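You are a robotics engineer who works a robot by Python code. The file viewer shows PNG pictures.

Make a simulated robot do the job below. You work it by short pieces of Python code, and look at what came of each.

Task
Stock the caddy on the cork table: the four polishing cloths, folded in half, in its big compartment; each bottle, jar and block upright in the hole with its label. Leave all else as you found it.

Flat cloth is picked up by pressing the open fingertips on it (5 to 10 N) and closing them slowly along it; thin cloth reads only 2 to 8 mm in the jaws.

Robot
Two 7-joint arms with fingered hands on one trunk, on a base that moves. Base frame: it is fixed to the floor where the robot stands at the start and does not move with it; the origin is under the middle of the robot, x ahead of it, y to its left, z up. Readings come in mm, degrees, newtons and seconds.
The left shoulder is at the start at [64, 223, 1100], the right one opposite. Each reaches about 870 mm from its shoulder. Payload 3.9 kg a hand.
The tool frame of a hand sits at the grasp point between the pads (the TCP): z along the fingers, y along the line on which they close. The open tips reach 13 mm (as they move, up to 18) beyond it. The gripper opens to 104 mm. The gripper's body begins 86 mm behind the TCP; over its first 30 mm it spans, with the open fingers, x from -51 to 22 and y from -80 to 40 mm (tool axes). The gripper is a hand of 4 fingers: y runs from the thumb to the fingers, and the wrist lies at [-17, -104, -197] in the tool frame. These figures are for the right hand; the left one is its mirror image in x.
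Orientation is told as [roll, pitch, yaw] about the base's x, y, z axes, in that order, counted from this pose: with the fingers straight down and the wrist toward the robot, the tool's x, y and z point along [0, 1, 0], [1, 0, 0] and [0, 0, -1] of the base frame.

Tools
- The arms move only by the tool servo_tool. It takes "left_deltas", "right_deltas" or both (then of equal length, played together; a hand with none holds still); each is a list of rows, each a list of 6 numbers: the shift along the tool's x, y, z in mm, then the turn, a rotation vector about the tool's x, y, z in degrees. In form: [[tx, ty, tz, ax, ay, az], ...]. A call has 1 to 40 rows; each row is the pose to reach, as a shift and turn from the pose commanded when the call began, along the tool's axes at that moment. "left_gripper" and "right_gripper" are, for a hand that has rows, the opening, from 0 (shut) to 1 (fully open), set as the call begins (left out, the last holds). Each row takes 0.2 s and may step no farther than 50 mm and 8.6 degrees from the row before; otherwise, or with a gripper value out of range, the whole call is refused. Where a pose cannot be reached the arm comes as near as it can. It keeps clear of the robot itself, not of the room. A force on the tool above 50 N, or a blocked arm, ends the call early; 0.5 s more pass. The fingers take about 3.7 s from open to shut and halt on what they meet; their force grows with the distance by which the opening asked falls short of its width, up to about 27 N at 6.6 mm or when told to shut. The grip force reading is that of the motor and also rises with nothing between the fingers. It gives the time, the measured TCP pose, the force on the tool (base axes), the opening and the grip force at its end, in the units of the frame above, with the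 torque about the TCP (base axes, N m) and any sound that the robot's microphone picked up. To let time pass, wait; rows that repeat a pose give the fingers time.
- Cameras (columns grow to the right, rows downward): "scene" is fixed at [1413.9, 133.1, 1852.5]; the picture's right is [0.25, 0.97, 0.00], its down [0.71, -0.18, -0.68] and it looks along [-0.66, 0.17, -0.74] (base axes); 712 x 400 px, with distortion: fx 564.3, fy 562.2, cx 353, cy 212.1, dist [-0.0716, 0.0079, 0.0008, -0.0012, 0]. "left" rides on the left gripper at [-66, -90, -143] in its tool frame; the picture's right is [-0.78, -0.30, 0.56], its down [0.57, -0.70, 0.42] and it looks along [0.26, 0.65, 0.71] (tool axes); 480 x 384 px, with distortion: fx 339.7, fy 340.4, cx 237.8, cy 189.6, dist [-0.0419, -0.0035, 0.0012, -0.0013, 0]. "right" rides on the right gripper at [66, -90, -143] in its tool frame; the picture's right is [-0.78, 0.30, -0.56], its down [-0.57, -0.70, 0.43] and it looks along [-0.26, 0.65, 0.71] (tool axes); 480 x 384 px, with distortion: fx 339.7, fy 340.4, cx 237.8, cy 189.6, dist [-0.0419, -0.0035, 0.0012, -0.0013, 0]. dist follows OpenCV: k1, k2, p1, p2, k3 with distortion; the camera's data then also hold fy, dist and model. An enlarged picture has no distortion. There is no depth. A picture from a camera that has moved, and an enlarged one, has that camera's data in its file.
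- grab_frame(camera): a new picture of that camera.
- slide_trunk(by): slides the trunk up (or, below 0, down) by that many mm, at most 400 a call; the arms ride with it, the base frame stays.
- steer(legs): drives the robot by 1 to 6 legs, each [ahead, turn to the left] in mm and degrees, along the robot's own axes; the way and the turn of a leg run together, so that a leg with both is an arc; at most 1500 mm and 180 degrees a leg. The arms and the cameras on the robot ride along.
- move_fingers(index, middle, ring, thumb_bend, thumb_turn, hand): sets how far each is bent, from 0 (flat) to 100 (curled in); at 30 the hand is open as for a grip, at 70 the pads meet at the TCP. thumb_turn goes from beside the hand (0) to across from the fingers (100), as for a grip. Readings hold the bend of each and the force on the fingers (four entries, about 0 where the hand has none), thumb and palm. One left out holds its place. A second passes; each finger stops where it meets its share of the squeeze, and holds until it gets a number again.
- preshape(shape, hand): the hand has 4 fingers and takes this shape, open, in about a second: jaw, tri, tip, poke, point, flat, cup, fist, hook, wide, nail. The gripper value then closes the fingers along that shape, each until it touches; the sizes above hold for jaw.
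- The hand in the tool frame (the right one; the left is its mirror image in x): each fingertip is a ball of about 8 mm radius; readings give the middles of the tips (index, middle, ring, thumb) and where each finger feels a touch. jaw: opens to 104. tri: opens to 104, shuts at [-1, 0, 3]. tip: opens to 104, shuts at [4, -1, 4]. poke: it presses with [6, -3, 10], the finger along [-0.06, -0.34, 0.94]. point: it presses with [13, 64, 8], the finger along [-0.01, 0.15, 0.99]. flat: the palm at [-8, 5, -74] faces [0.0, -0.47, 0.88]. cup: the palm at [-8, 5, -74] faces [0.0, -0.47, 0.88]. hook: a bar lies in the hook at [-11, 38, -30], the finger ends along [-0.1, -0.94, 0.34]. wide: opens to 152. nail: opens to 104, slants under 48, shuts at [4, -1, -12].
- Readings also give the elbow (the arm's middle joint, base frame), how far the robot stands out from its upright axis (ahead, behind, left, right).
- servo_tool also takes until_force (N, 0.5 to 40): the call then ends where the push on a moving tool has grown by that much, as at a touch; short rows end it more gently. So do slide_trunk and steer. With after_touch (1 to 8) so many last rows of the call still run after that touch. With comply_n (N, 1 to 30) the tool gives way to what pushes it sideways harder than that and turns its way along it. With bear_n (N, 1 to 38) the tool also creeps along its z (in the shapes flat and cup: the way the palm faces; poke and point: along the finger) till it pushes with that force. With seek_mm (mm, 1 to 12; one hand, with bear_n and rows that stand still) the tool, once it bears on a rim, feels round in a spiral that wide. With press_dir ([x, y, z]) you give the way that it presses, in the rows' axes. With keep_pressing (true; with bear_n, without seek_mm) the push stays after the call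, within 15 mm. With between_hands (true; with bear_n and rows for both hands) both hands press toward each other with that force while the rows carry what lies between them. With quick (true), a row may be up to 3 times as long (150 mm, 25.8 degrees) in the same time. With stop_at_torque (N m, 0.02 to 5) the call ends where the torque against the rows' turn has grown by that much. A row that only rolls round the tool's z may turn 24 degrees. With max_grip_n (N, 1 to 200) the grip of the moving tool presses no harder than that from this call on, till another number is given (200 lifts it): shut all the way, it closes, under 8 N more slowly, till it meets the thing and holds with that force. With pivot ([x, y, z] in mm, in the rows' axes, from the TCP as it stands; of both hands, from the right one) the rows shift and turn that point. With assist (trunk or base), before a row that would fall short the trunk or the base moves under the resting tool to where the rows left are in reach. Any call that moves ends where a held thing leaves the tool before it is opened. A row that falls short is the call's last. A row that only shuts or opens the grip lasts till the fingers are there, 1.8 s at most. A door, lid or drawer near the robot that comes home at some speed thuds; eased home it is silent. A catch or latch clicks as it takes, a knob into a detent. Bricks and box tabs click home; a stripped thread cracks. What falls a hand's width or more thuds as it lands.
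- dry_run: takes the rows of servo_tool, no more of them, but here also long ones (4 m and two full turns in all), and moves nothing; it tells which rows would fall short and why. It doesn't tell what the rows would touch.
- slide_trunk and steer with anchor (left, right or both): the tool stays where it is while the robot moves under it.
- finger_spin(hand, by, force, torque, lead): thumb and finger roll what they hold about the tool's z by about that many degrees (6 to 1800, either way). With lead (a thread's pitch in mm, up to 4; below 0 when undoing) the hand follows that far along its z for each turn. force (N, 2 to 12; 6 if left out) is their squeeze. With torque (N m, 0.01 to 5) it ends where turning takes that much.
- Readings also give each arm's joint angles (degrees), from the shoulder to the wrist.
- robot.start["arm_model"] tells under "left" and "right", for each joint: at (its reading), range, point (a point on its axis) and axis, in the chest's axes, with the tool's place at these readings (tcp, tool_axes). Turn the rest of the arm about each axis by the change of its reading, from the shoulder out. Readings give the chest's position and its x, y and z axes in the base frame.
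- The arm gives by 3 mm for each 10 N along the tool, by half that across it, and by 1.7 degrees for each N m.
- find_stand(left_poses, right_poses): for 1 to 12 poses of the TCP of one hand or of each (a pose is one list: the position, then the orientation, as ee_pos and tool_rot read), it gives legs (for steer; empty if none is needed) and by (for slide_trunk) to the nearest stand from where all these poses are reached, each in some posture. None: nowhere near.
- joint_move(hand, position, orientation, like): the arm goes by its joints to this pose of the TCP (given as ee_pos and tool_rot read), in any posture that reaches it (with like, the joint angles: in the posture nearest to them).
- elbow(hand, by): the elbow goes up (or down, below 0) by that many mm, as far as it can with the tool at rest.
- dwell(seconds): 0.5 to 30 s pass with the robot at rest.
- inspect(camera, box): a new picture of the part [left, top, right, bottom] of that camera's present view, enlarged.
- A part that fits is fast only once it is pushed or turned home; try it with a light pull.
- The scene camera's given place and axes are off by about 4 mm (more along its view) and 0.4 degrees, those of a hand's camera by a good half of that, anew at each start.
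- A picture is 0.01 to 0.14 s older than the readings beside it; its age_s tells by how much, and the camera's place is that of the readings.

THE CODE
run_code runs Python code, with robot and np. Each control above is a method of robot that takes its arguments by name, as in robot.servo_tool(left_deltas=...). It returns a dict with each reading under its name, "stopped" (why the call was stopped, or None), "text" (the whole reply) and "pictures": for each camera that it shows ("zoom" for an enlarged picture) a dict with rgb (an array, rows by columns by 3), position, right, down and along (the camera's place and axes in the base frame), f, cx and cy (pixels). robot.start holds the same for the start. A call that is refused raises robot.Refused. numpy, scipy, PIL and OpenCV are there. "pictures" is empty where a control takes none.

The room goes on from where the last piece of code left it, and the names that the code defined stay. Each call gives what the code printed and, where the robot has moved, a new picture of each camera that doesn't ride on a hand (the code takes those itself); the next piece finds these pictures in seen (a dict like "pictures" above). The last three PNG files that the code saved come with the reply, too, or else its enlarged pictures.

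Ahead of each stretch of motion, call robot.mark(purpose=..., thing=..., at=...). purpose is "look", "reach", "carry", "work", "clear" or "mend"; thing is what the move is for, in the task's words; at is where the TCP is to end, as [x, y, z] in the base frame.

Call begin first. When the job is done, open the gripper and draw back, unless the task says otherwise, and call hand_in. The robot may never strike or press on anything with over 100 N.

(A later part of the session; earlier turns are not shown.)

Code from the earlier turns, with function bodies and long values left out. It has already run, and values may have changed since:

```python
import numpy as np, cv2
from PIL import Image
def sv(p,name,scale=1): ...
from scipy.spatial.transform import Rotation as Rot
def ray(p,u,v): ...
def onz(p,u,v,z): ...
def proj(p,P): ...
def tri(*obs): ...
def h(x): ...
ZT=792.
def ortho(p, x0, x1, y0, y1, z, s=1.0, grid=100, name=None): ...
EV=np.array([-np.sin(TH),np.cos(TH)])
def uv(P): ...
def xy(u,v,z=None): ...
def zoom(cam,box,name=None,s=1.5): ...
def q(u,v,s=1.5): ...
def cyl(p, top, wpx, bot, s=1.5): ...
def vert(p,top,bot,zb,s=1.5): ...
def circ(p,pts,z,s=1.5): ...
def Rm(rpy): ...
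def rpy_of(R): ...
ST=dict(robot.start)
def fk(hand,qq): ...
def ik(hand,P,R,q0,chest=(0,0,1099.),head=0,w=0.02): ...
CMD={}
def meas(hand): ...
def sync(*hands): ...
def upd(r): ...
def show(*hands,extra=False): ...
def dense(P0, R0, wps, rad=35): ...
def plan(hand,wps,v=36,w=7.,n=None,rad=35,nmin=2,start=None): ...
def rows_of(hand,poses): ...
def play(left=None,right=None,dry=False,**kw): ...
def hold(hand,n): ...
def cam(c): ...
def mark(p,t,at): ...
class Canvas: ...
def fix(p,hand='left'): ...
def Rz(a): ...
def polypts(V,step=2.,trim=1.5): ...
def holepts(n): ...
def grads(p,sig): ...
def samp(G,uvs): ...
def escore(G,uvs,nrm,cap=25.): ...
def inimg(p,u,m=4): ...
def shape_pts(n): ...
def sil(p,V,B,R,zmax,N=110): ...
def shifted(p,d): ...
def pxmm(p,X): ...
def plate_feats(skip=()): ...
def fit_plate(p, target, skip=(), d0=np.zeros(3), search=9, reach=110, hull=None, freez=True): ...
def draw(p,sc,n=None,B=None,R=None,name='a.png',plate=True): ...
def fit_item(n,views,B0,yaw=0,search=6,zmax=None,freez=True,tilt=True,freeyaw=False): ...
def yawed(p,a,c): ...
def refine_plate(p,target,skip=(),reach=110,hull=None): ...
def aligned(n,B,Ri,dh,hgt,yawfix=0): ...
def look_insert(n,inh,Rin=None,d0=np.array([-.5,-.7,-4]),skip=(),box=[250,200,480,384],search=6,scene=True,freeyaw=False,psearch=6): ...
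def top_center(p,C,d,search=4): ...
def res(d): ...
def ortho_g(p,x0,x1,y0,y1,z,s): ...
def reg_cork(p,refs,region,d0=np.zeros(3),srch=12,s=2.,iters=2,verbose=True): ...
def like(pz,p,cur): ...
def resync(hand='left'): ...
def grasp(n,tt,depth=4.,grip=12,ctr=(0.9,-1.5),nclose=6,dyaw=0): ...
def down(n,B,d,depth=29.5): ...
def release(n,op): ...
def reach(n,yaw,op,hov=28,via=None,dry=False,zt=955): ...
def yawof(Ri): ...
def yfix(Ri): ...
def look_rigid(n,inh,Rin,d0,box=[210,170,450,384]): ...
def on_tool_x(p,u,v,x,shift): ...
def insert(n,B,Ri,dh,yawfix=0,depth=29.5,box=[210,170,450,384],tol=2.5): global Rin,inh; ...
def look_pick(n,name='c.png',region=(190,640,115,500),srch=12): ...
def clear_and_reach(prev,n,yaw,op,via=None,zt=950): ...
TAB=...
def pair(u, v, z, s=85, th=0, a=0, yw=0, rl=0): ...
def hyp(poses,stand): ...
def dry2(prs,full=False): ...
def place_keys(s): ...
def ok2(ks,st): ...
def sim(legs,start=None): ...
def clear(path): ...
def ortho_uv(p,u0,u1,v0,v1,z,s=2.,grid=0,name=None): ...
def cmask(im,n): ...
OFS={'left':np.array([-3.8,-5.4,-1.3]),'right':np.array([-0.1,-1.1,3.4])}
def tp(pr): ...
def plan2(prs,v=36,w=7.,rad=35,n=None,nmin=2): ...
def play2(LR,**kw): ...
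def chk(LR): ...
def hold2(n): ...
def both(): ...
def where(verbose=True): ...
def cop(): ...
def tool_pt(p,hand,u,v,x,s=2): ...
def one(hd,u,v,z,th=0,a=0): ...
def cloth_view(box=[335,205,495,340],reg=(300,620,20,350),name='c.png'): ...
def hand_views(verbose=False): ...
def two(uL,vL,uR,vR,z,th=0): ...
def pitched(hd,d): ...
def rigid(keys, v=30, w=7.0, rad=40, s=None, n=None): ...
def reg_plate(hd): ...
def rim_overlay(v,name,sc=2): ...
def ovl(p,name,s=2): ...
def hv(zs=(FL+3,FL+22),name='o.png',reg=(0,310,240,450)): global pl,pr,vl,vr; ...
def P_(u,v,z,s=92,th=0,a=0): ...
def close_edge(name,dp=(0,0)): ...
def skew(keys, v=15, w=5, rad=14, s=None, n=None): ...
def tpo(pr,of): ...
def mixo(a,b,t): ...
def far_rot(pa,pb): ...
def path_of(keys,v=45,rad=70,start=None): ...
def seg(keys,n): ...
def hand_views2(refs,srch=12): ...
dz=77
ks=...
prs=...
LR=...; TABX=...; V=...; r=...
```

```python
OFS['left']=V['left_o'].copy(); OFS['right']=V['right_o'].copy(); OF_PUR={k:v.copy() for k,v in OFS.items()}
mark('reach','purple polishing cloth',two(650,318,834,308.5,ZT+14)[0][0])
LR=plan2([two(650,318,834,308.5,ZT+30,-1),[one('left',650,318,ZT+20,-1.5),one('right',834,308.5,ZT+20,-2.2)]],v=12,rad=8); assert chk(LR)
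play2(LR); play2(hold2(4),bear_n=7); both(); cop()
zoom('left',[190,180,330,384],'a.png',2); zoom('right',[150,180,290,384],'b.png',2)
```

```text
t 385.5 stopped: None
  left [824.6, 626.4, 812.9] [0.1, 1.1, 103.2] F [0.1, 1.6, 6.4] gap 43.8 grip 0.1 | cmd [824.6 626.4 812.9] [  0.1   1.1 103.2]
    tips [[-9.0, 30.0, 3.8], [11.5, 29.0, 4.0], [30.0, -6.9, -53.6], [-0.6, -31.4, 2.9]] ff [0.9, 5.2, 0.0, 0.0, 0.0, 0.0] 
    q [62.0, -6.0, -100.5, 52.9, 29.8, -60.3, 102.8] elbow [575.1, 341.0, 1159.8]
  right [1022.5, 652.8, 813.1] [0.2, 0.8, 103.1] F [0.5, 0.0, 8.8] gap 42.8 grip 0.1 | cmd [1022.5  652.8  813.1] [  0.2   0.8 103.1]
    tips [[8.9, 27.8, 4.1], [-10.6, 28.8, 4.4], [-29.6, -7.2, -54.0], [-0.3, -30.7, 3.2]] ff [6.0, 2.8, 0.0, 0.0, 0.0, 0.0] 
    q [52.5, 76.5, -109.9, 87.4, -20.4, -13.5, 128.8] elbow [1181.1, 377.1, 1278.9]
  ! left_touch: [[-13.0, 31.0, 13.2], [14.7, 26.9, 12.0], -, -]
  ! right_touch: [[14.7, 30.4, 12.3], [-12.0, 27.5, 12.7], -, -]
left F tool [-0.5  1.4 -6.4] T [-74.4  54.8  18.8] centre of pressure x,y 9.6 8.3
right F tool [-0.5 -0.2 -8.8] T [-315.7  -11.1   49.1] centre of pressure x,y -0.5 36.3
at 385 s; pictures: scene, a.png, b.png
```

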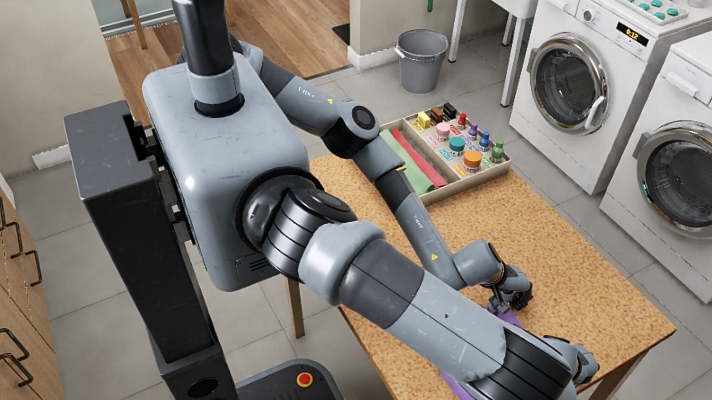

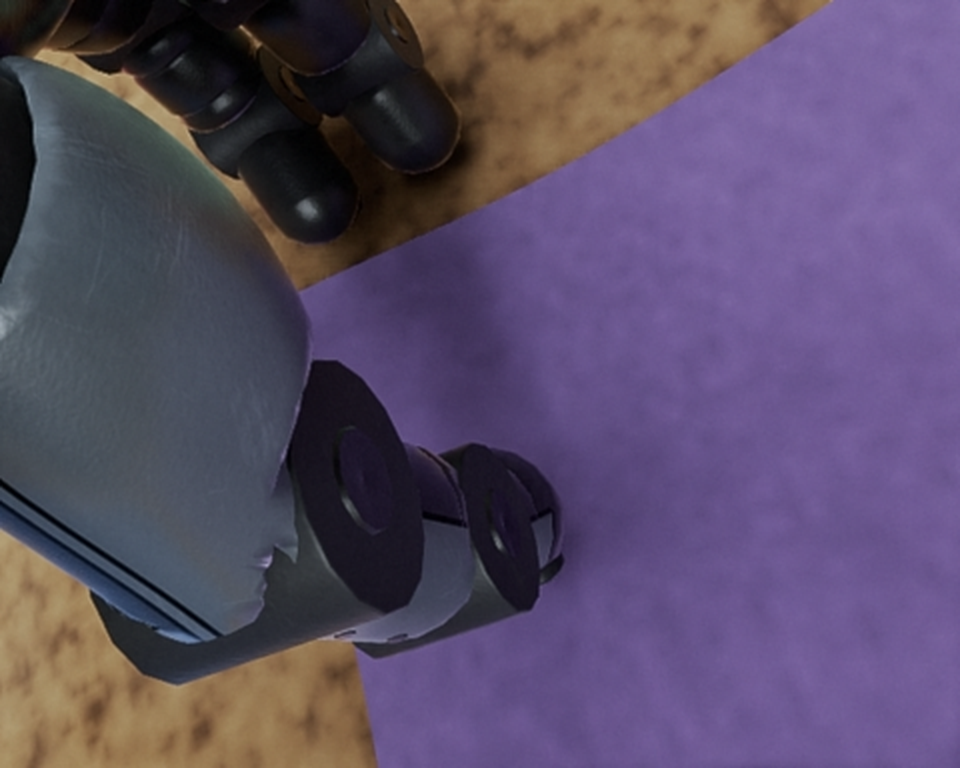

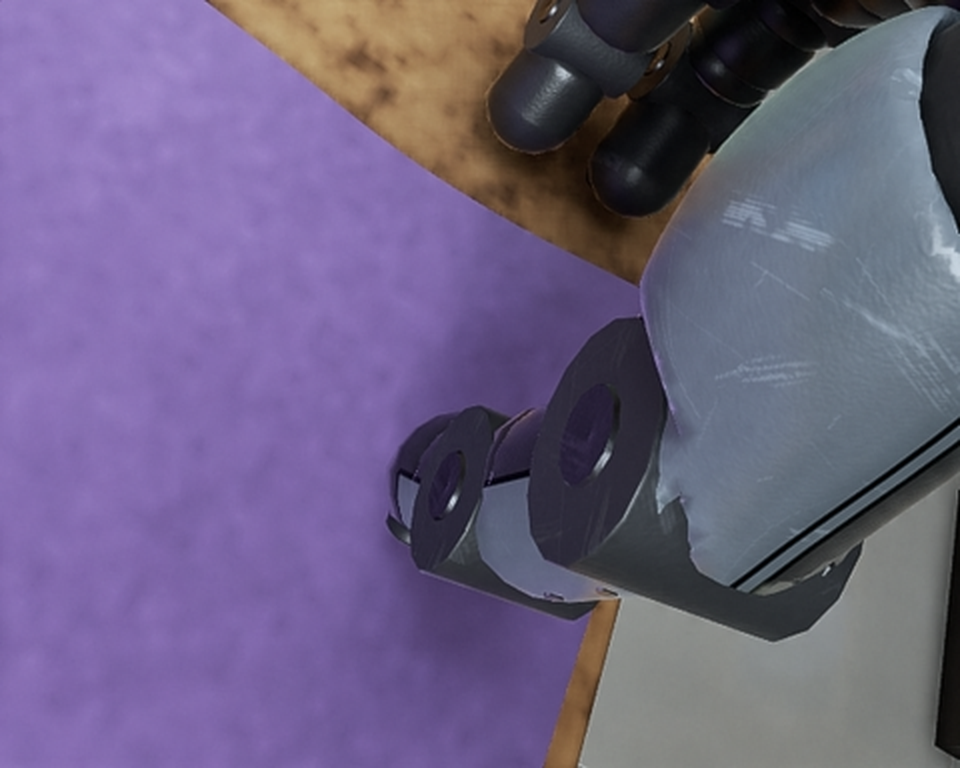

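```python
play2([[pitched('left',-0.7)]*4,[pitched('right',-1.3)]*4],bear_n=7); both(); cop()
```

```text
t 386.8 stopped: None
  left [824.6, 626.3, 812.6] [0.3, 0.5, 103.1] F [-0.2, 0.5, 5.8] gap 43.6 grip 0.0 | cmd [824.6 626.3 812.6] [  0.3   0.5 103.1]
    tips [[-9.0, 30.0, 3.8], [11.5, 29.0, 4.0], [30.0, -6.9, -53.6], [-0.6, -31.4, 2.9]] ff [0.0, 5.7, 0.1, 0.0, 0.0, 0.0] 
    q [61.9, -6.0, -100.9, 53.1, 28.9, -60.5, 103.3] elbow [575.0, 340.0, 1159.3]
  right [1022.6, 652.4, 812.9] [0.1, 0.7, 103.1] F [-0.2, 1.8, 7.3] gap 43.4 grip 0.0 | cmd [1022.6  652.4  812.9] [  0.1   0.7 103.1]
    tips [[9.6, 30.0, 3.0], [-11.1, 30.2, 2.4], [-29.6, -7.2, -54.0], [-0.3, -28.6, 2.7]] ff [0.5, 0.0, 0.0, 0.0, 0.0, 0.0] 
    q [52.1, 76.7, -109.6, 87.7, -20.6, -13.9, 128.8] elbow [1182.1, 375.9, 1278.8]
  ! left_touch: [-, [14.7, 27.5, 11.5], -, -]
  ! right_touch: [[14.4, 31.2, 13.4], -, -, -]
left F tool [ 0.1  0.5 -5.8] T [-88.6  71.8  -1.1] centre of pressure x,y 12.1 14.0
right F tool [-0.2  1.7 -7.3] T [152.2 -36.1  30.7] centre of pressure x,y -4.5 -24.3
at 387 s; pictures: scene
```

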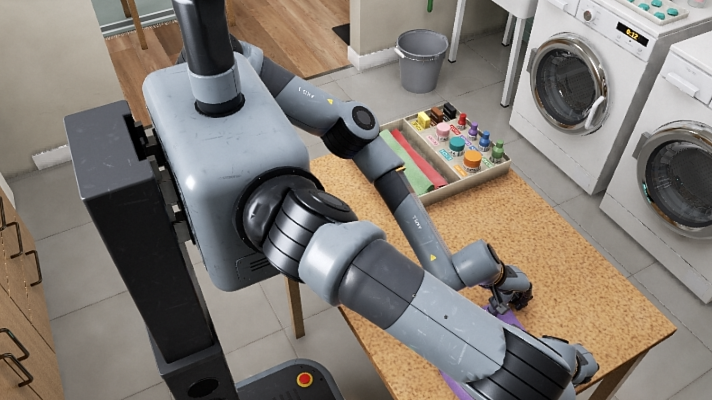

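```python
play2([[pitched('left',-0.8)]*3,[pitched('right',0.5)]*3],bear_n=7); both(); cop()
```

```text
t 387.9 stopped: None
  left [824.4, 626.4, 812.2] [0.4, -0.2, 102.9] F [0.9, 0.2, 7.2] gap 43.9 grip 0.1 | cmd [824.4 626.4 812.2] [  0.4  -0.2 102.9]
    tips [[-9.0, 30.0, 3.8], [11.5, 29.0, 4.0], [30.0, -6.9, -53.6], [-0.6, -31.4, 2.9]] ff [0.4, 5.3, 0.0, 0.0, 0.0, 0.0] 
    q [61.8, -6.1, -101.2, 53.0, 28.2, -60.6, 103.8] elbow [575.0, 340.0, 1159.3]
  right [1022.3, 652.8, 812.9] [0.1, 0.4, 103.1] F [-0.6, 1.9, 9.2] gap 43.8 grip 0.2 | cmd [1022.3  652.8  812.9] [  0.1   0.4 103.1]
    tips [[8.0, 28.7, 3.4], [-11.4, 28.5, 4.2], [-29.6, -7.2, -54.0], [-0.6, -30.3, 2.7]] ff [0.3, 0.8, 0.1, 0.1, 0.0, 0.0] 
    q [51.6, 76.6, -109.0, 87.4, -21.1, -13.8, 129.0] elbow [1181.9, 374.8, 1277.0]
  ! left_touch: [[-14.0, 30.7, 13.0], [13.8, 26.7, 12.3], -, -]
  ! right_touch: [-, [-12.1, 27.9, 12.5], -, -]
left F tool [-0.9  0.  -7.2] T [-39.5  83.3 -10. ] centre of pressure x,y 13.4 5.4
right F tool [ 0.2  1.9 -9.2] T [174.6  -0.4  10.3] centre of pressure x,y -0.3 -22.1
at 388 s; pictures: scene
```

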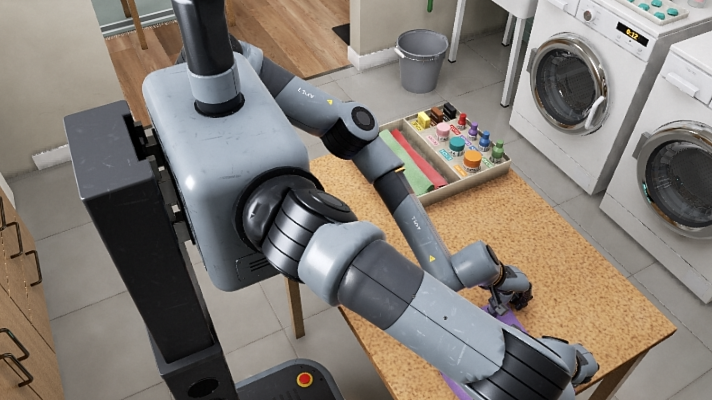

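```python
fw=-np.r_[EV,0]
mark('work','purple polishing cloth',CMD['left'][0]+fw*20)
LR=[[(CMD[hd][0]+fw*min(20,2.5*(i+1)),pitched(hd,d)[1]) for i in range(11)] for hd,d in (('left',-0.2),('right',0.4))]
r=play2(LR,g=0.0,bear_n=7); both()
sync()
LR=[[(CMD[hd][0]+[0,0,k],CMD[hd][1]) for k in (1.5,3,3.5,3.5)] for hd in ('left','right')]
play2(LR,g=0.0); both()
sv(cam('left'),'a.png',2); sv(cam('right'),'b.png',2)
```

```text
t 390.6 stopped: None
  left [828.3, 608.2, 813.0] [0.3, -0.5, 103.0] F [-2.2, 0.7, 8.4] gap 0.0 grip 27.6 | cmd [828.3 608.2 813. ] [  0.3  -0.5 103. ]
    tips [[-7.5, 6.9, 2.2], [11.2, 8.8, 5.4], [29.7, -7.1, -56.0], [-1.5, -2.2, 2.2]] ff [0.0, 0.2, 0.0, 0.1, 0.0, 0.0] 
    q [60.9, -4.1, -101.1, 58.7, 25.4, -64.0, 106.4] elbow [563.8, 340.0, 1155.0]
  right [1026.2, 633.5, 813.5] [0.1, 1.1, 103.4] F [-1.7, 0.9, 4.4] gap 0.0 grip 27.0 | cmd [1026.2  633.5  813.5] [  0.1   1.1 103.4]
    tips [[7.1, 6.6, 5.2], [-11.4, 5.9, 5.6], [-29.8, -6.9, -55.7], [-1.4, -5.3, 3.3]] ff [0.0, 1.0, 0.0, 0.0, 0.0, 0.0] 
    q [50.4, 79.1, -108.8, 91.0, -22.1, -14.8, 128.5] elbow [1189.9, 366.1, 1282.9]
  ! right_touch: [-, [-12.1, 2.4, 12.6], -, -]
t 391.8 stopped: None
  left [828.6, 606.8, 812.8] [0.3, -0.2, 103.1] F [0.2, 0.6, 0.5] gap 0.0 grip 27.3 | cmd [828.3 608.2 816.5] [  0.3  -0.5 103. ]
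    tips [[-8.4, 9.8, 3.0], [10.7, 2.0, 2.4], [30.8, -4.3, -64.0], [0.1, 3.0, -0.8]] ff [0.0, 0.0, 0.1, 0.1, 0.0, 0.0] 
    q [60.8, -3.8, -101.0, 59.3, 25.5, -64.2, 106.4] elbow [563.1, 340.1, 1155.2]
  right [1027.5, 631.7, 814.0] [0.2, 1.5, 103.4] F [-0.9, 0.3, 0.9] gap 0.0 grip 26.6 | cmd [1026.2  633.5  817. ] [  0.1   1.1 103.4]
    tips [[6.6, 7.7, 5.1], [-11.4, 5.9, 5.6], [-29.7, -5.0, -64.2], [-0.6, -3.7, 3.0]] ff [0.0, 0.0, 0.0, 0.1, 0.1, 0.1] 
    q [50.9, 79.6, -109.3, 91.6, -21.6, -14.9, 128.1] elbow [1190.9, 365.0, 1285.0]
at 392 s; pictures: scene, a.png, b.png
```

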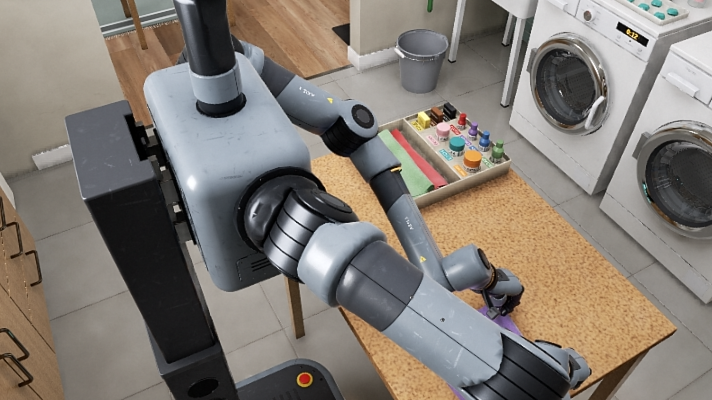

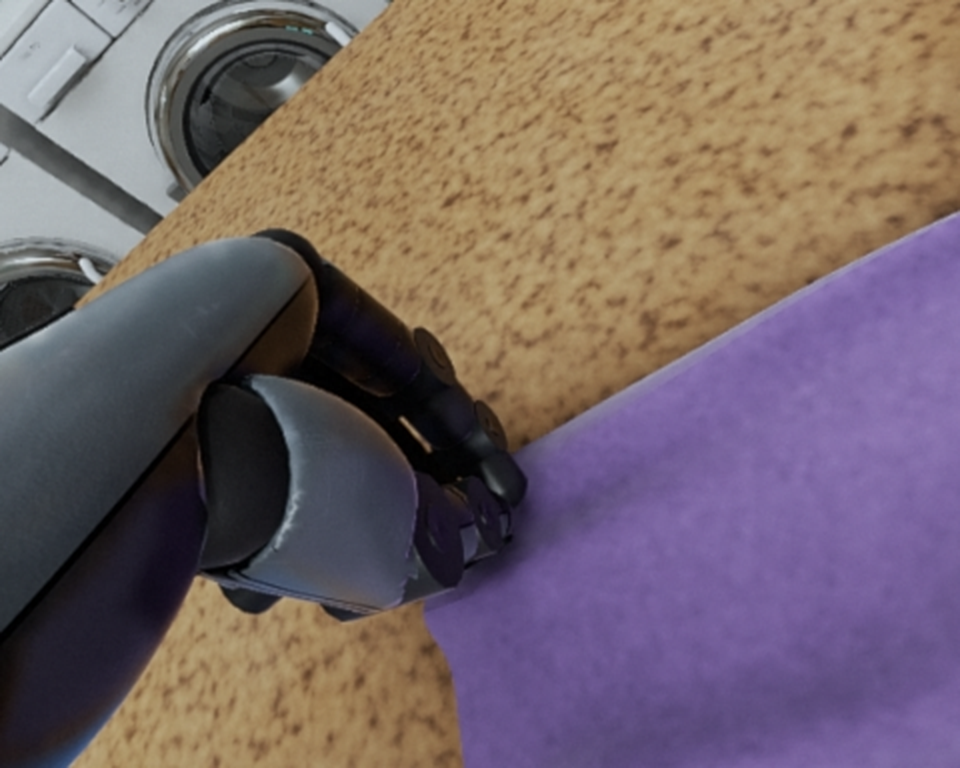

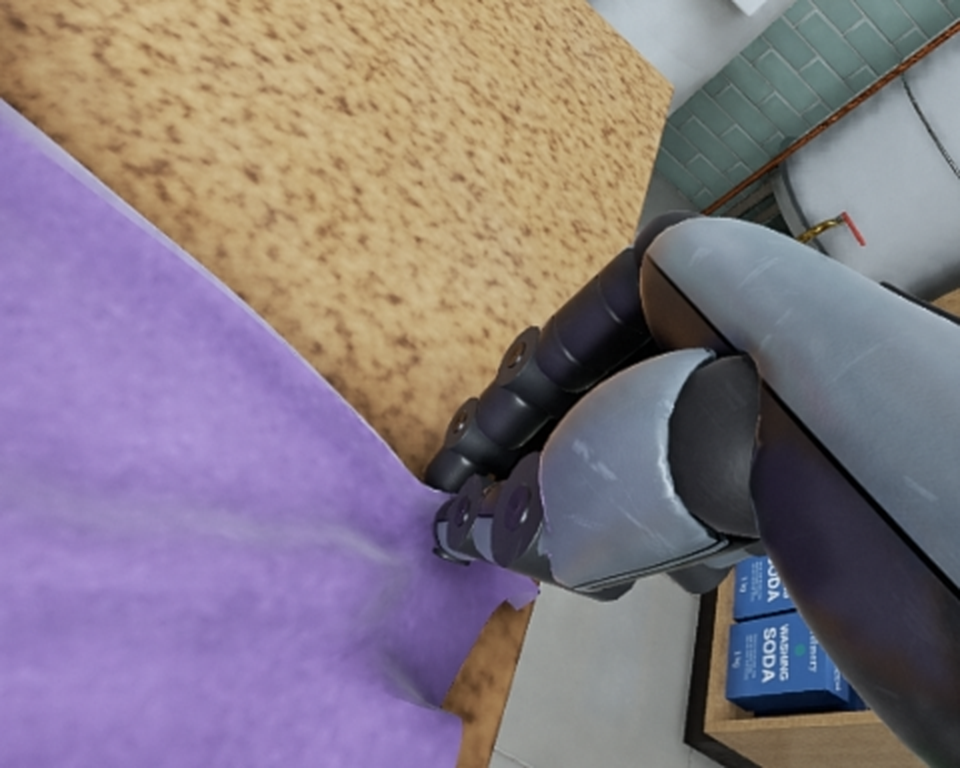

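```python
zoom('left',[195,190,335,302],'a.png',2); zoom('right',[150,195,290,307],'b.png',2)
pl=cam('left'); pr=cam('right')
ims=[ortho_uv(shifted(fix(p,hd),-OFS[hd]),580,890,220,400,ZT+2,2,25) for p,hd in ((pl,'left'),(pr,'right'))]
Image.fromarray(np.concatenate(ims,1)).save('o.png')
print([uv(meas(hd)[0]-OFS[hd]) for hd in ('left','right')])
```

```text
[array([649.4, 297.3]), array([833.9, 288.6])]
at 392 s; pictures: a.png, b.png, o.png
```

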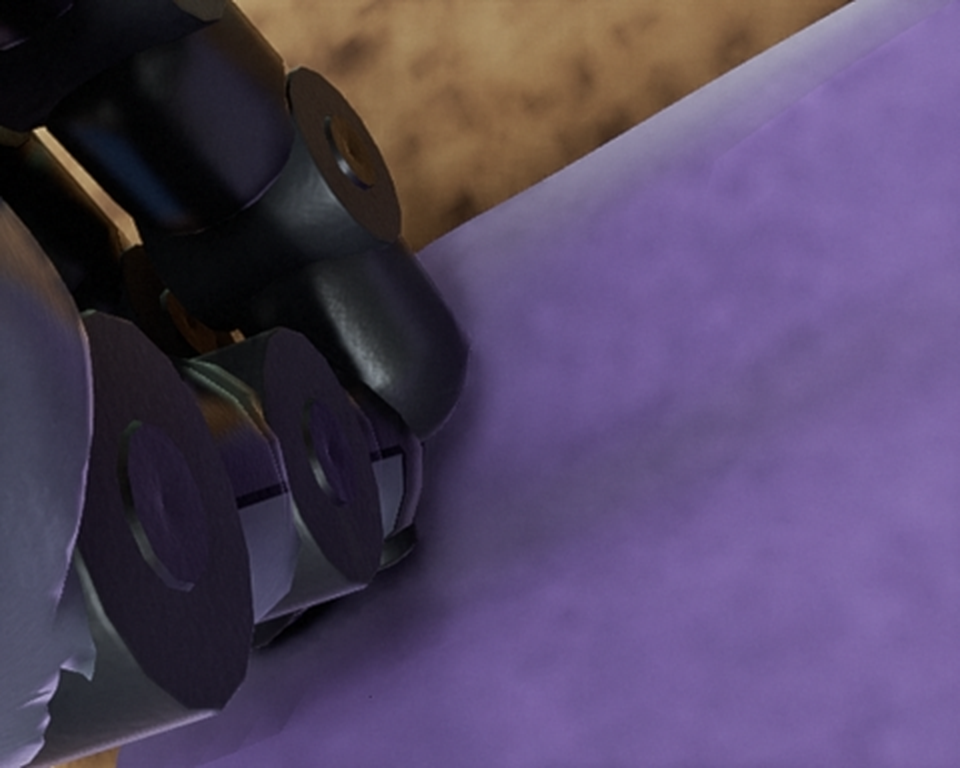

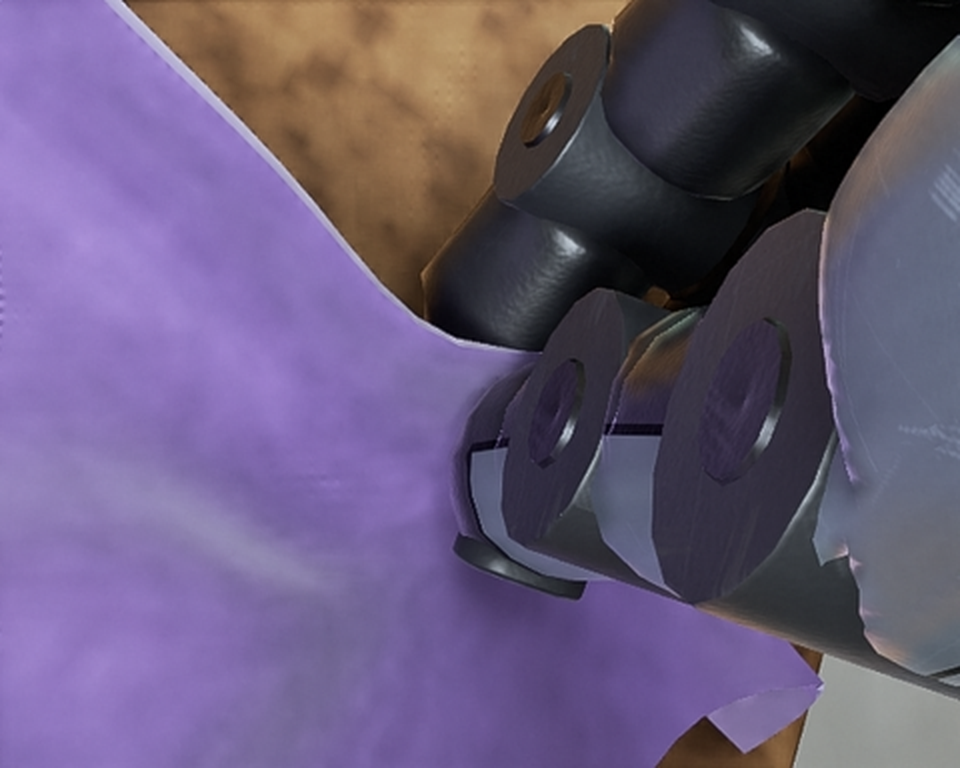

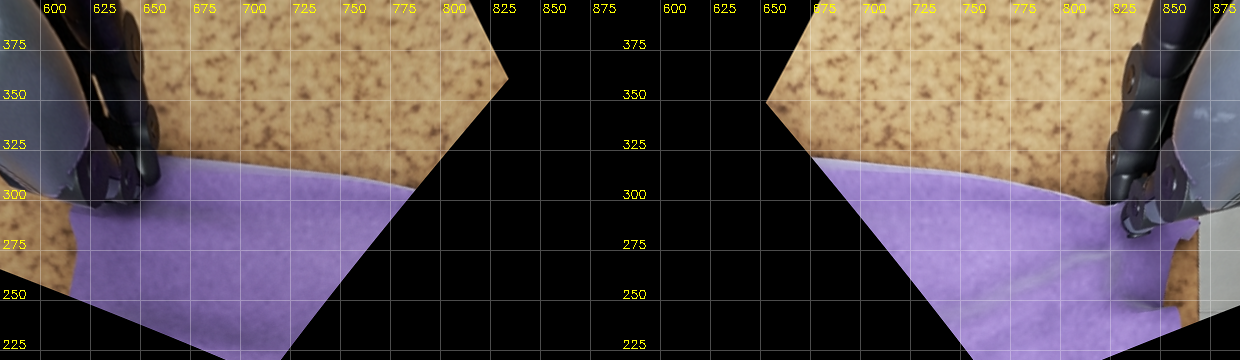

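```python
sync('left')
mark('mend','purple polishing cloth',one('left',650,308,ZT+42)[0])
P0,R0=CMD['left']; P1,R1=one('left',650,308,ZT+42,0)
ps=[(P0+[0,0,5],R0),(P0+[0,0,12],R0)]+plan('left',[(P1,R1)],n=6,start=(P0+[0,0,12],R0))
r=play(left=ps,left_gripper=0.42); both()
pl=cam('left'); pr=cam('right'); sv(pl,'a.png',2); zoom('left',[200,200,380,344],'b.png',2)
ims=[ortho_uv(shifted(fix(p,hd),-OFS[hd]),580,890,220,400,ZT+2,2,25) for p,hd in ((pl,'left'),(pr,'right'))]
Image.fromarray(np.concatenate(ims,1)).save('o.png')
```

```text
t 393.8 stopped: None
  left [827.1, 617.4, 837.0] [-0.2, 0.0, 103.1] F [0.2, 0.2, 0.0] gap 43.8 grip 0.0 | cmd [826.7 617.4 837.1] [  0.    0.  103.3]
    tips [[-9.4, 29.8, 4.3], [10.7, 29.2, 4.1], [30.8, -6.6, -54.7], [-0.1, -31.6, 3.0]] ff [0.1, 0.0, 0.0, 0.0, 0.1, 0.1] 
    q [62.6, -1.7, -98.0, 62.6, 26.6, -65.9, 104.4] elbow [553.9, 347.0, 1164.8]
  right [1027.3, 631.8, 813.9] [0.2, 1.5, 103.4] F [-0.3, 0.1, 0.9] gap 0.0 grip 27.2 | cmd [1026.2  633.5  817. ] [  0.1   1.1 103.4]
    tips [[6.6, 7.7, 5.1], [-11.4, 5.9, 5.6], [-29.7, -5.0, -64.2], [-0.6, -3.7, 3.0]] ff [0.0, 0.0, 0.0, 0.0, 0.0, 0.0] 
    q [50.9, 79.5, -109.4, 91.6, -21.6, -14.9, 128.1] elbow [1190.9, 365.0, 1285.0]
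at 394 s; pictures: scene, a.png, b.png, o.png
```

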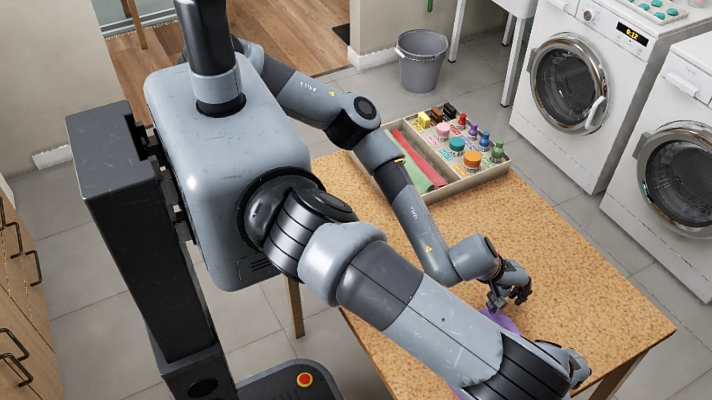

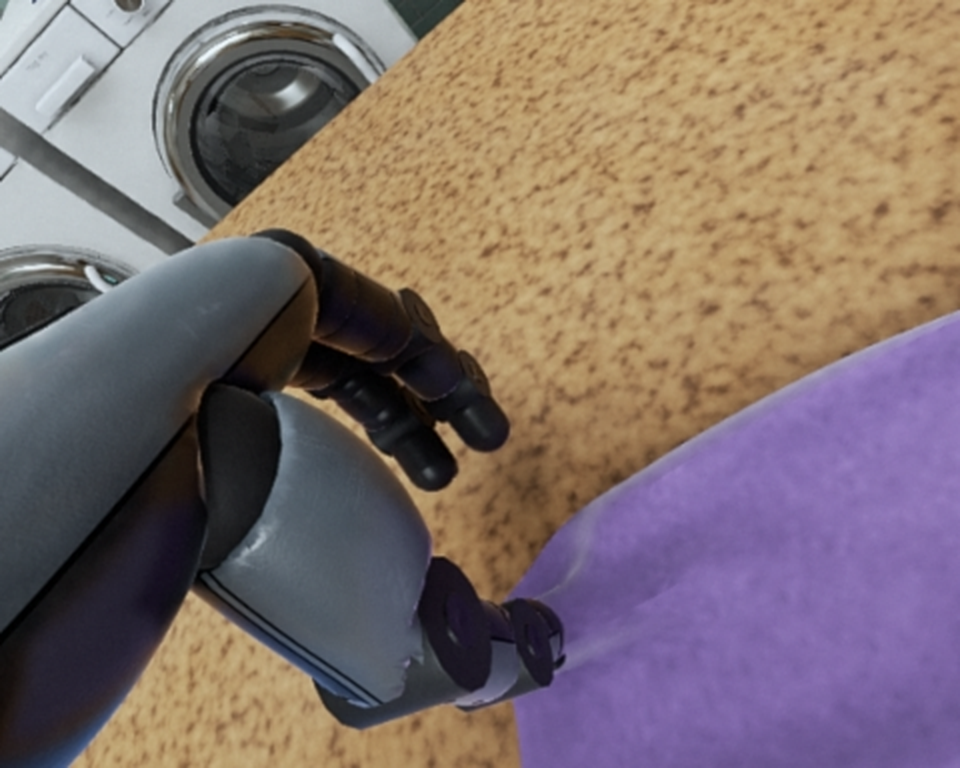

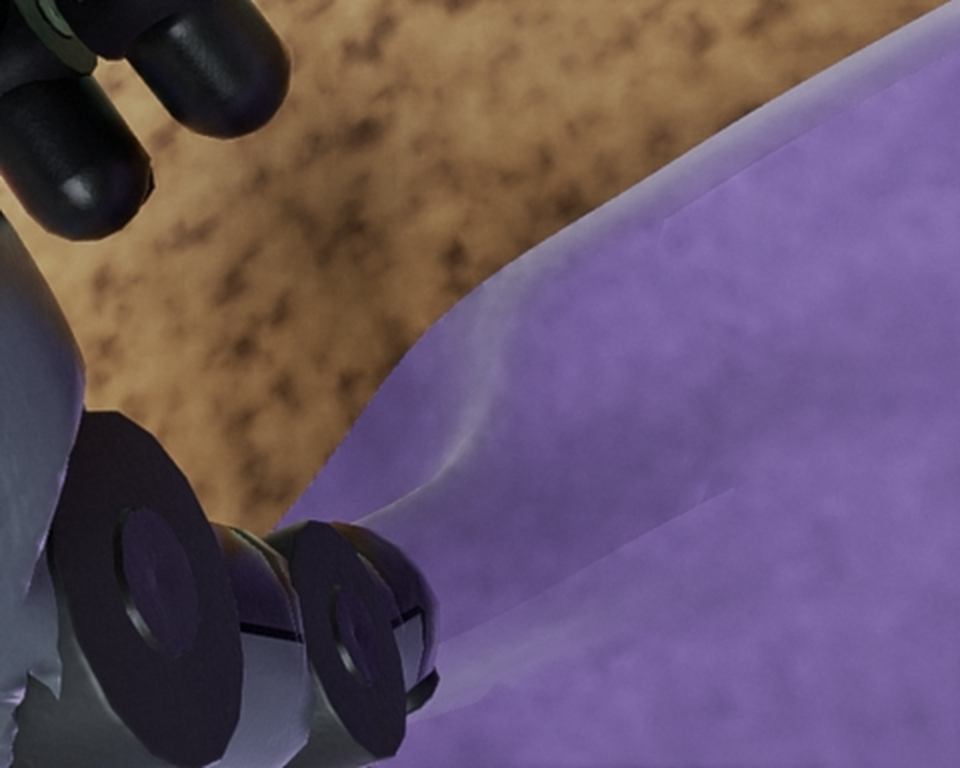

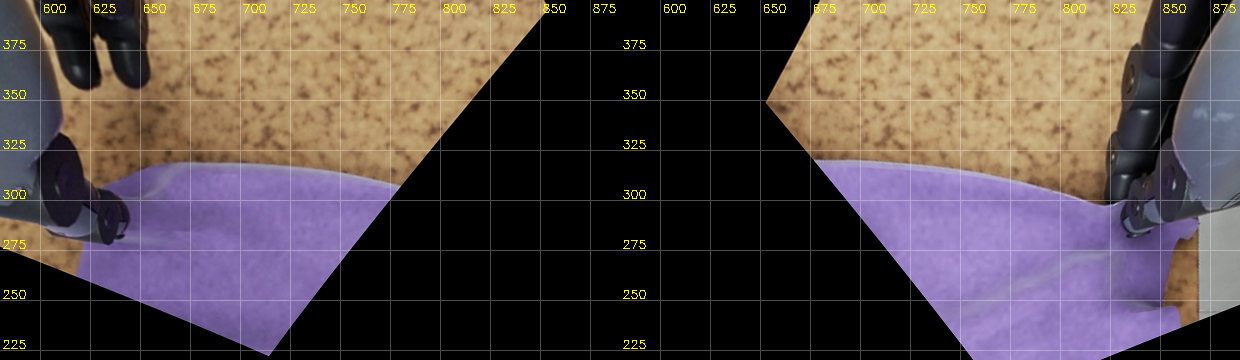

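```python
def lv(PR,deg): return (PR[0],Rot.from_rotvec(np.radians(deg)*np.r_[EV,0]).as_matrix()@PR[1])
ps=plan('left',[lv(one('left',657,308,ZT+32,-3),1.5),lv(one('left',657,308,ZT+21,-3.5),1.5)],n=6,rad=5)
print(play(left=ps,dry=True)[:200])
r=play(left=ps,left_gripper=0.3); r=play(left=hold('left',4),bear_n=6); both(); cop()
zoom('left',[195,180,345,300],'a.png',2); sv(cam('right'),'b.png',2)
```

```text
every row is in reach
left fingertips at the last pose, as now bent (base frame): [[836.0, 650.0, 810.0], [816.0, 645.0, 811.0], [806.0, 609.0, 871.0], [841.0, 589.0, 815.0]]
t 396.5 stopped: None
  left [834.1, 619.3, 813.6] [1.5, 3.3, 103.3] F [-0.6, 1.2, 7.9] gap 30.8 grip 0.0 | cmd [834.1 619.3 813.6] [  1.5   3.3 103.3]
    tips [[-8.7, 23.7, 4.1], [11.1, 23.2, 4.3], [30.8, -6.6, -54.7], [-0.1, -24.0, 3.1]] ff [6.3, 0.9, 0.0, 0.0, 0.0, 0.0] 
    q [61.4, -8.3, -98.3, 50.9, 31.4, -62.2, 99.1] elbow [586.0, 337.0, 1157.9]
  right [1027.3, 631.4, 814.0] [0.2, 1.4, 103.4] F [-0.2, 0.4, 0.7] gap 0.0 grip 27.3 | cmd [1026.2  633.5  817. ] [  0.1   1.1 103.4]
    tips [[6.6, 7.7, 5.1], [-11.4, 5.9, 5.6], [-29.7, -5.0, -64.2], [-0.6, -3.7, 3.0]] ff [0.1, 0.1, 0.1, 0.1, 0.1, 0.1] 
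    q [50.8, 79.5, -109.3, 91.5, -21.6, -14.9, 128.2] elbow [1190.2, 366.0, 1285.0]
  ! left_touch: [[-13.0, 23.3, 12.9], [7.9, 20.7, 14.1], -, -]
left F tool [ 0.5  0.8 -8. ] T [-79.7 -52.1 -39.2] centre of pressure x,y -7.5 8.4
right F tool [ 0.1  0.4 -0.7] T [-22.3 -35.6  20.8] centre of pressure x,y -52.4 22.6
at 397 s; pictures: scene, a.png, b.png
```

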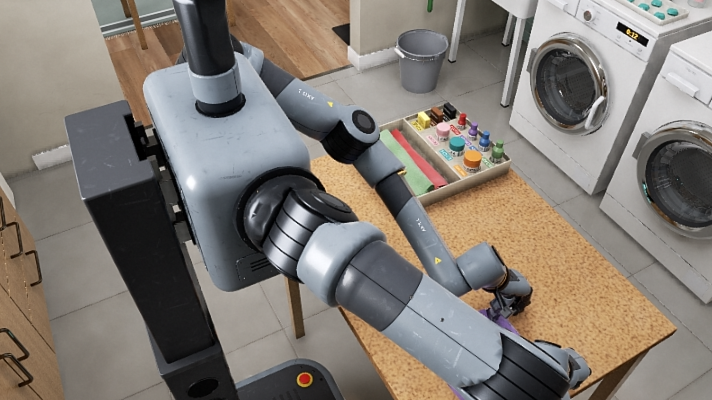

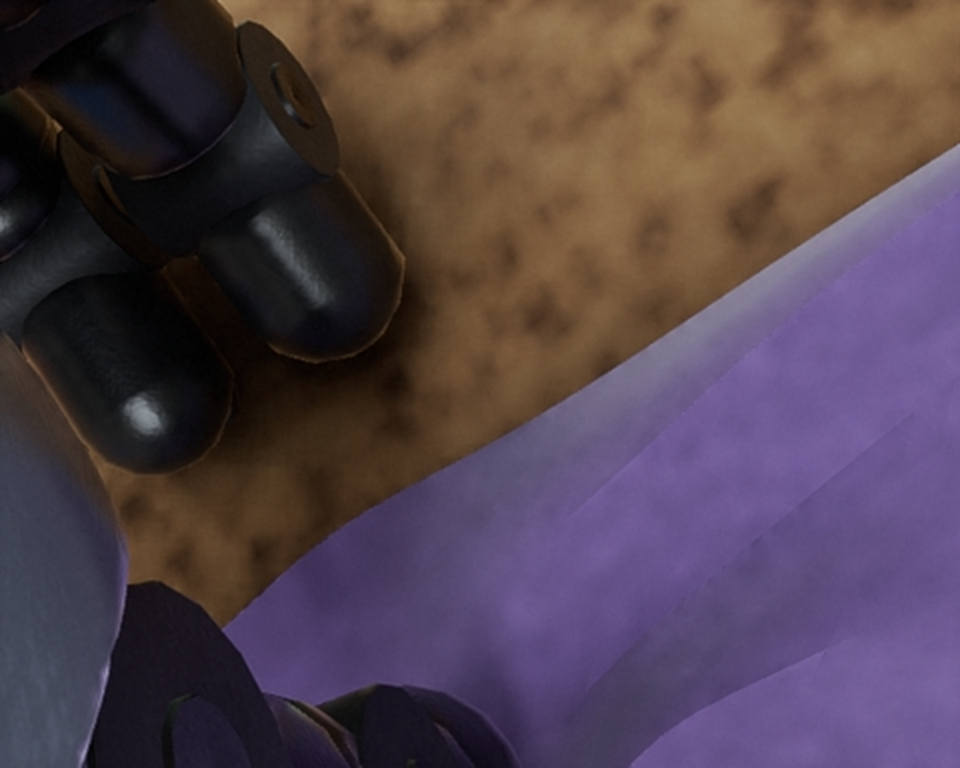

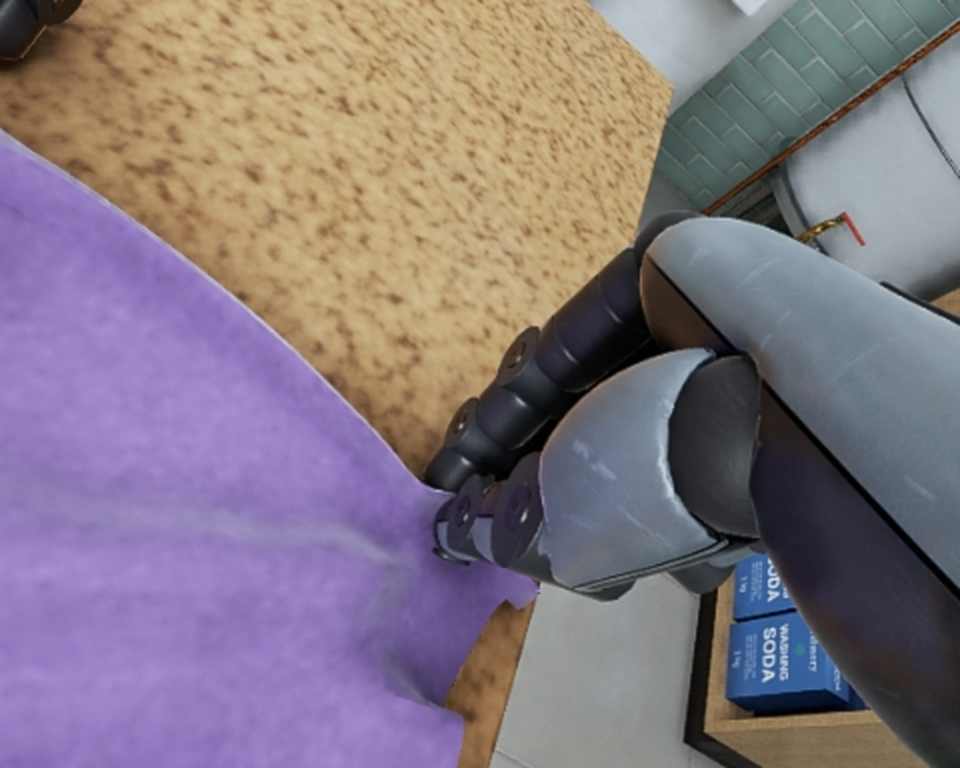

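```python
fw=-np.r_[EV,0]
mark('work','purple polishing cloth',CMD['left'][0]+fw*13)
ps=[(CMD['left'][0]+fw*min(13,2.4*(i+1)),CMD['left'][1]) for i in range(8)]
r=play(left=ps,left_gripper=0.0,bear_n=6); show('left')
sync('left')
r=play(left=[(CMD['left'][0]+[0,0,k],CMD['left'][1]) for k in (1.5,3,3.5,3.5)],left_gripper=0.0); show('left')
sv(cam('left'),'a.png',2); zoom('left',[195,200,335,312],'b.png',2)
```

```text
t 398.6 stopped: None
  left [837.1, 606.2, 811.8] [1.6, 3.5, 103.2] F [0.2, 1.5, 3.0] gap 0.0 grip 27.2 | cmd [837.1 606.2 811.8] [  1.6   3.5 103.2]
    tips [[-6.3, 3.3, 3.8], [11.1, -1.6, 3.1], [30.0, -6.7, -56.6], [-0.7, -3.9, 3.3]] ff [0.0, 0.0, 0.0, 0.0, 0.0, 0.1] 
    q [60.6, -7.2, -98.4, 54.3, 30.1, -64.1, 100.5] elbow [579.8, 335.9, 1154.9]
t 399.7 stopped: None
  left [836.2, 606.2, 813.7] [1.7, 3.6, 103.3] F [0.0, 0.5, 0.1] gap 0.0 grip 26.9 | cmd [837.1 606.2 815.3] [  1.6   3.5 103.2]
    tips [[-6.3, 3.3, 3.8], [10.4, -3.2, 3.1], [29.7, -5.0, -64.0], [0.7, -3.3, 3.3]] ff [0.0, 0.2, 0.1, 0.1, 0.1, 0.0] 
    q [60.7, -6.7, -98.0, 55.1, 30.1, -64.6, 100.4] elbow [578.1, 336.9, 1156.2]
at 401 s; pictures: scene, a.png, b.png
```

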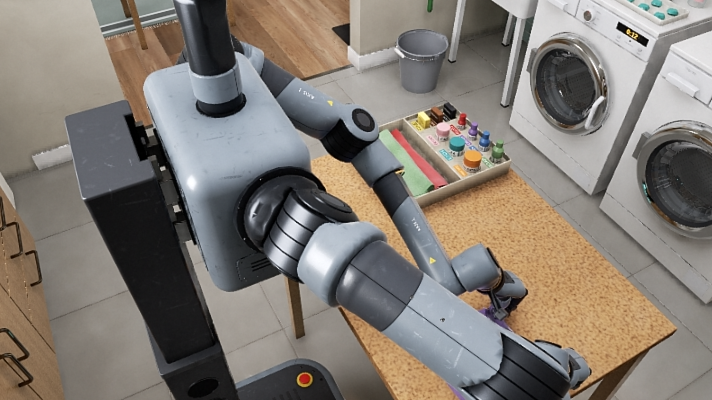

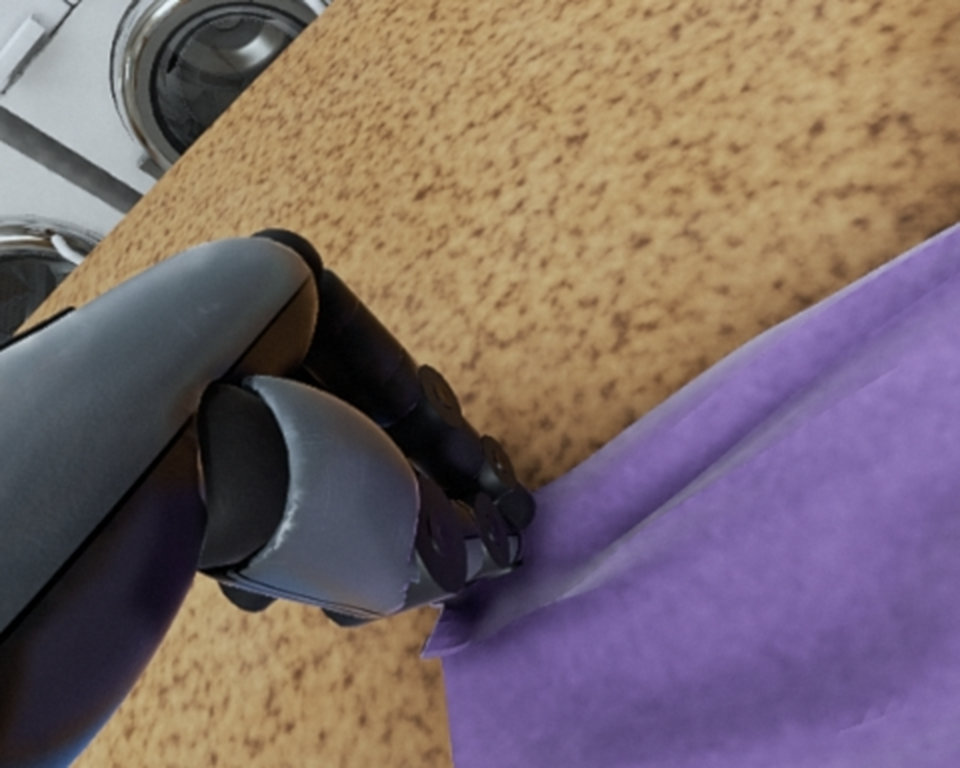

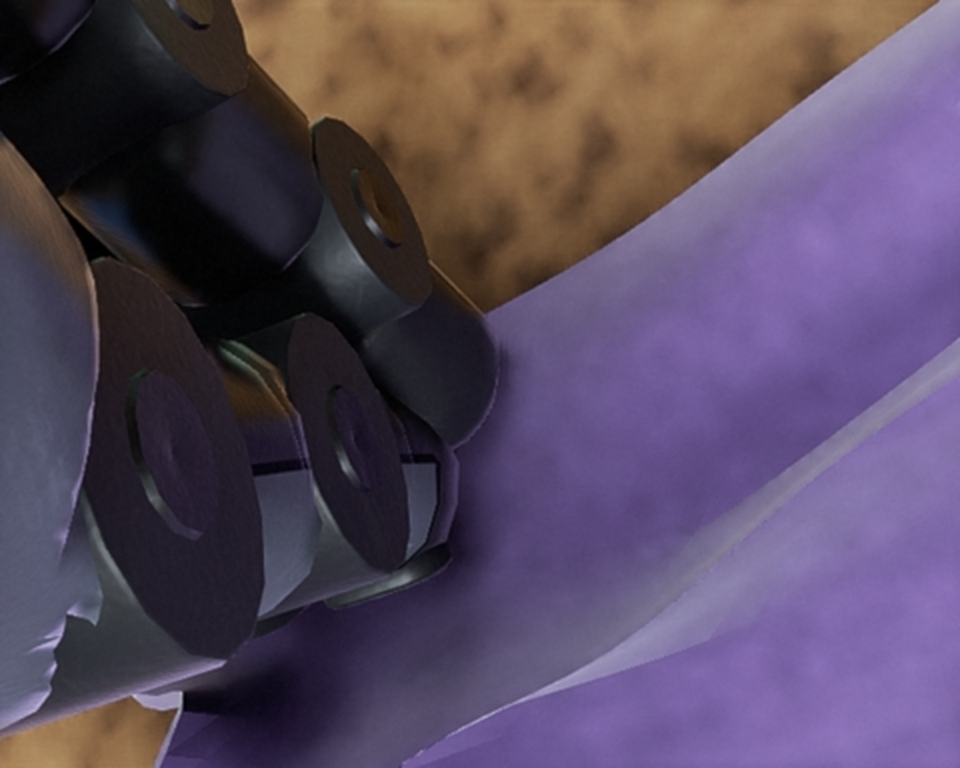

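```python
pl=cam('left'); pr=cam('right')
V=hand_views2(TABX,srch=6)
ims=[np.concatenate([ortho_uv(V[hd],590,890,200,350,ZT+z,2,25) for hd in ('left','right')],1) for z in (2,14)]
Image.fromarray(np.concatenate(ims,0)).save('o.png'); sv(pr,'b.png',2); zoom('scene',[470,285,540,335],'c.png')
print([uv(meas(hd)[0]-OFS[hd]) for hd in ('left','right')])
```

```text
matches 350 x [12.05, -3.02, -1.2, -0.62, -1.39, -0.2] rms 0.04
left told-scene [-16.3   4.5   4.4] TCP uv [656.3 294.5] height 17.3
matches 93 x [-0.47, 4.18, -5.36, 0.06, -0.17, 0.35] rms 0.06
right told-scene [ 0.6 -4.6  5.1] TCP uv [833.8 287.9] height 16.8
[array([656.7, 294.9]), array([833.8, 288.5])]
at 407 s; pictures: o.png, b.png, c.png
```

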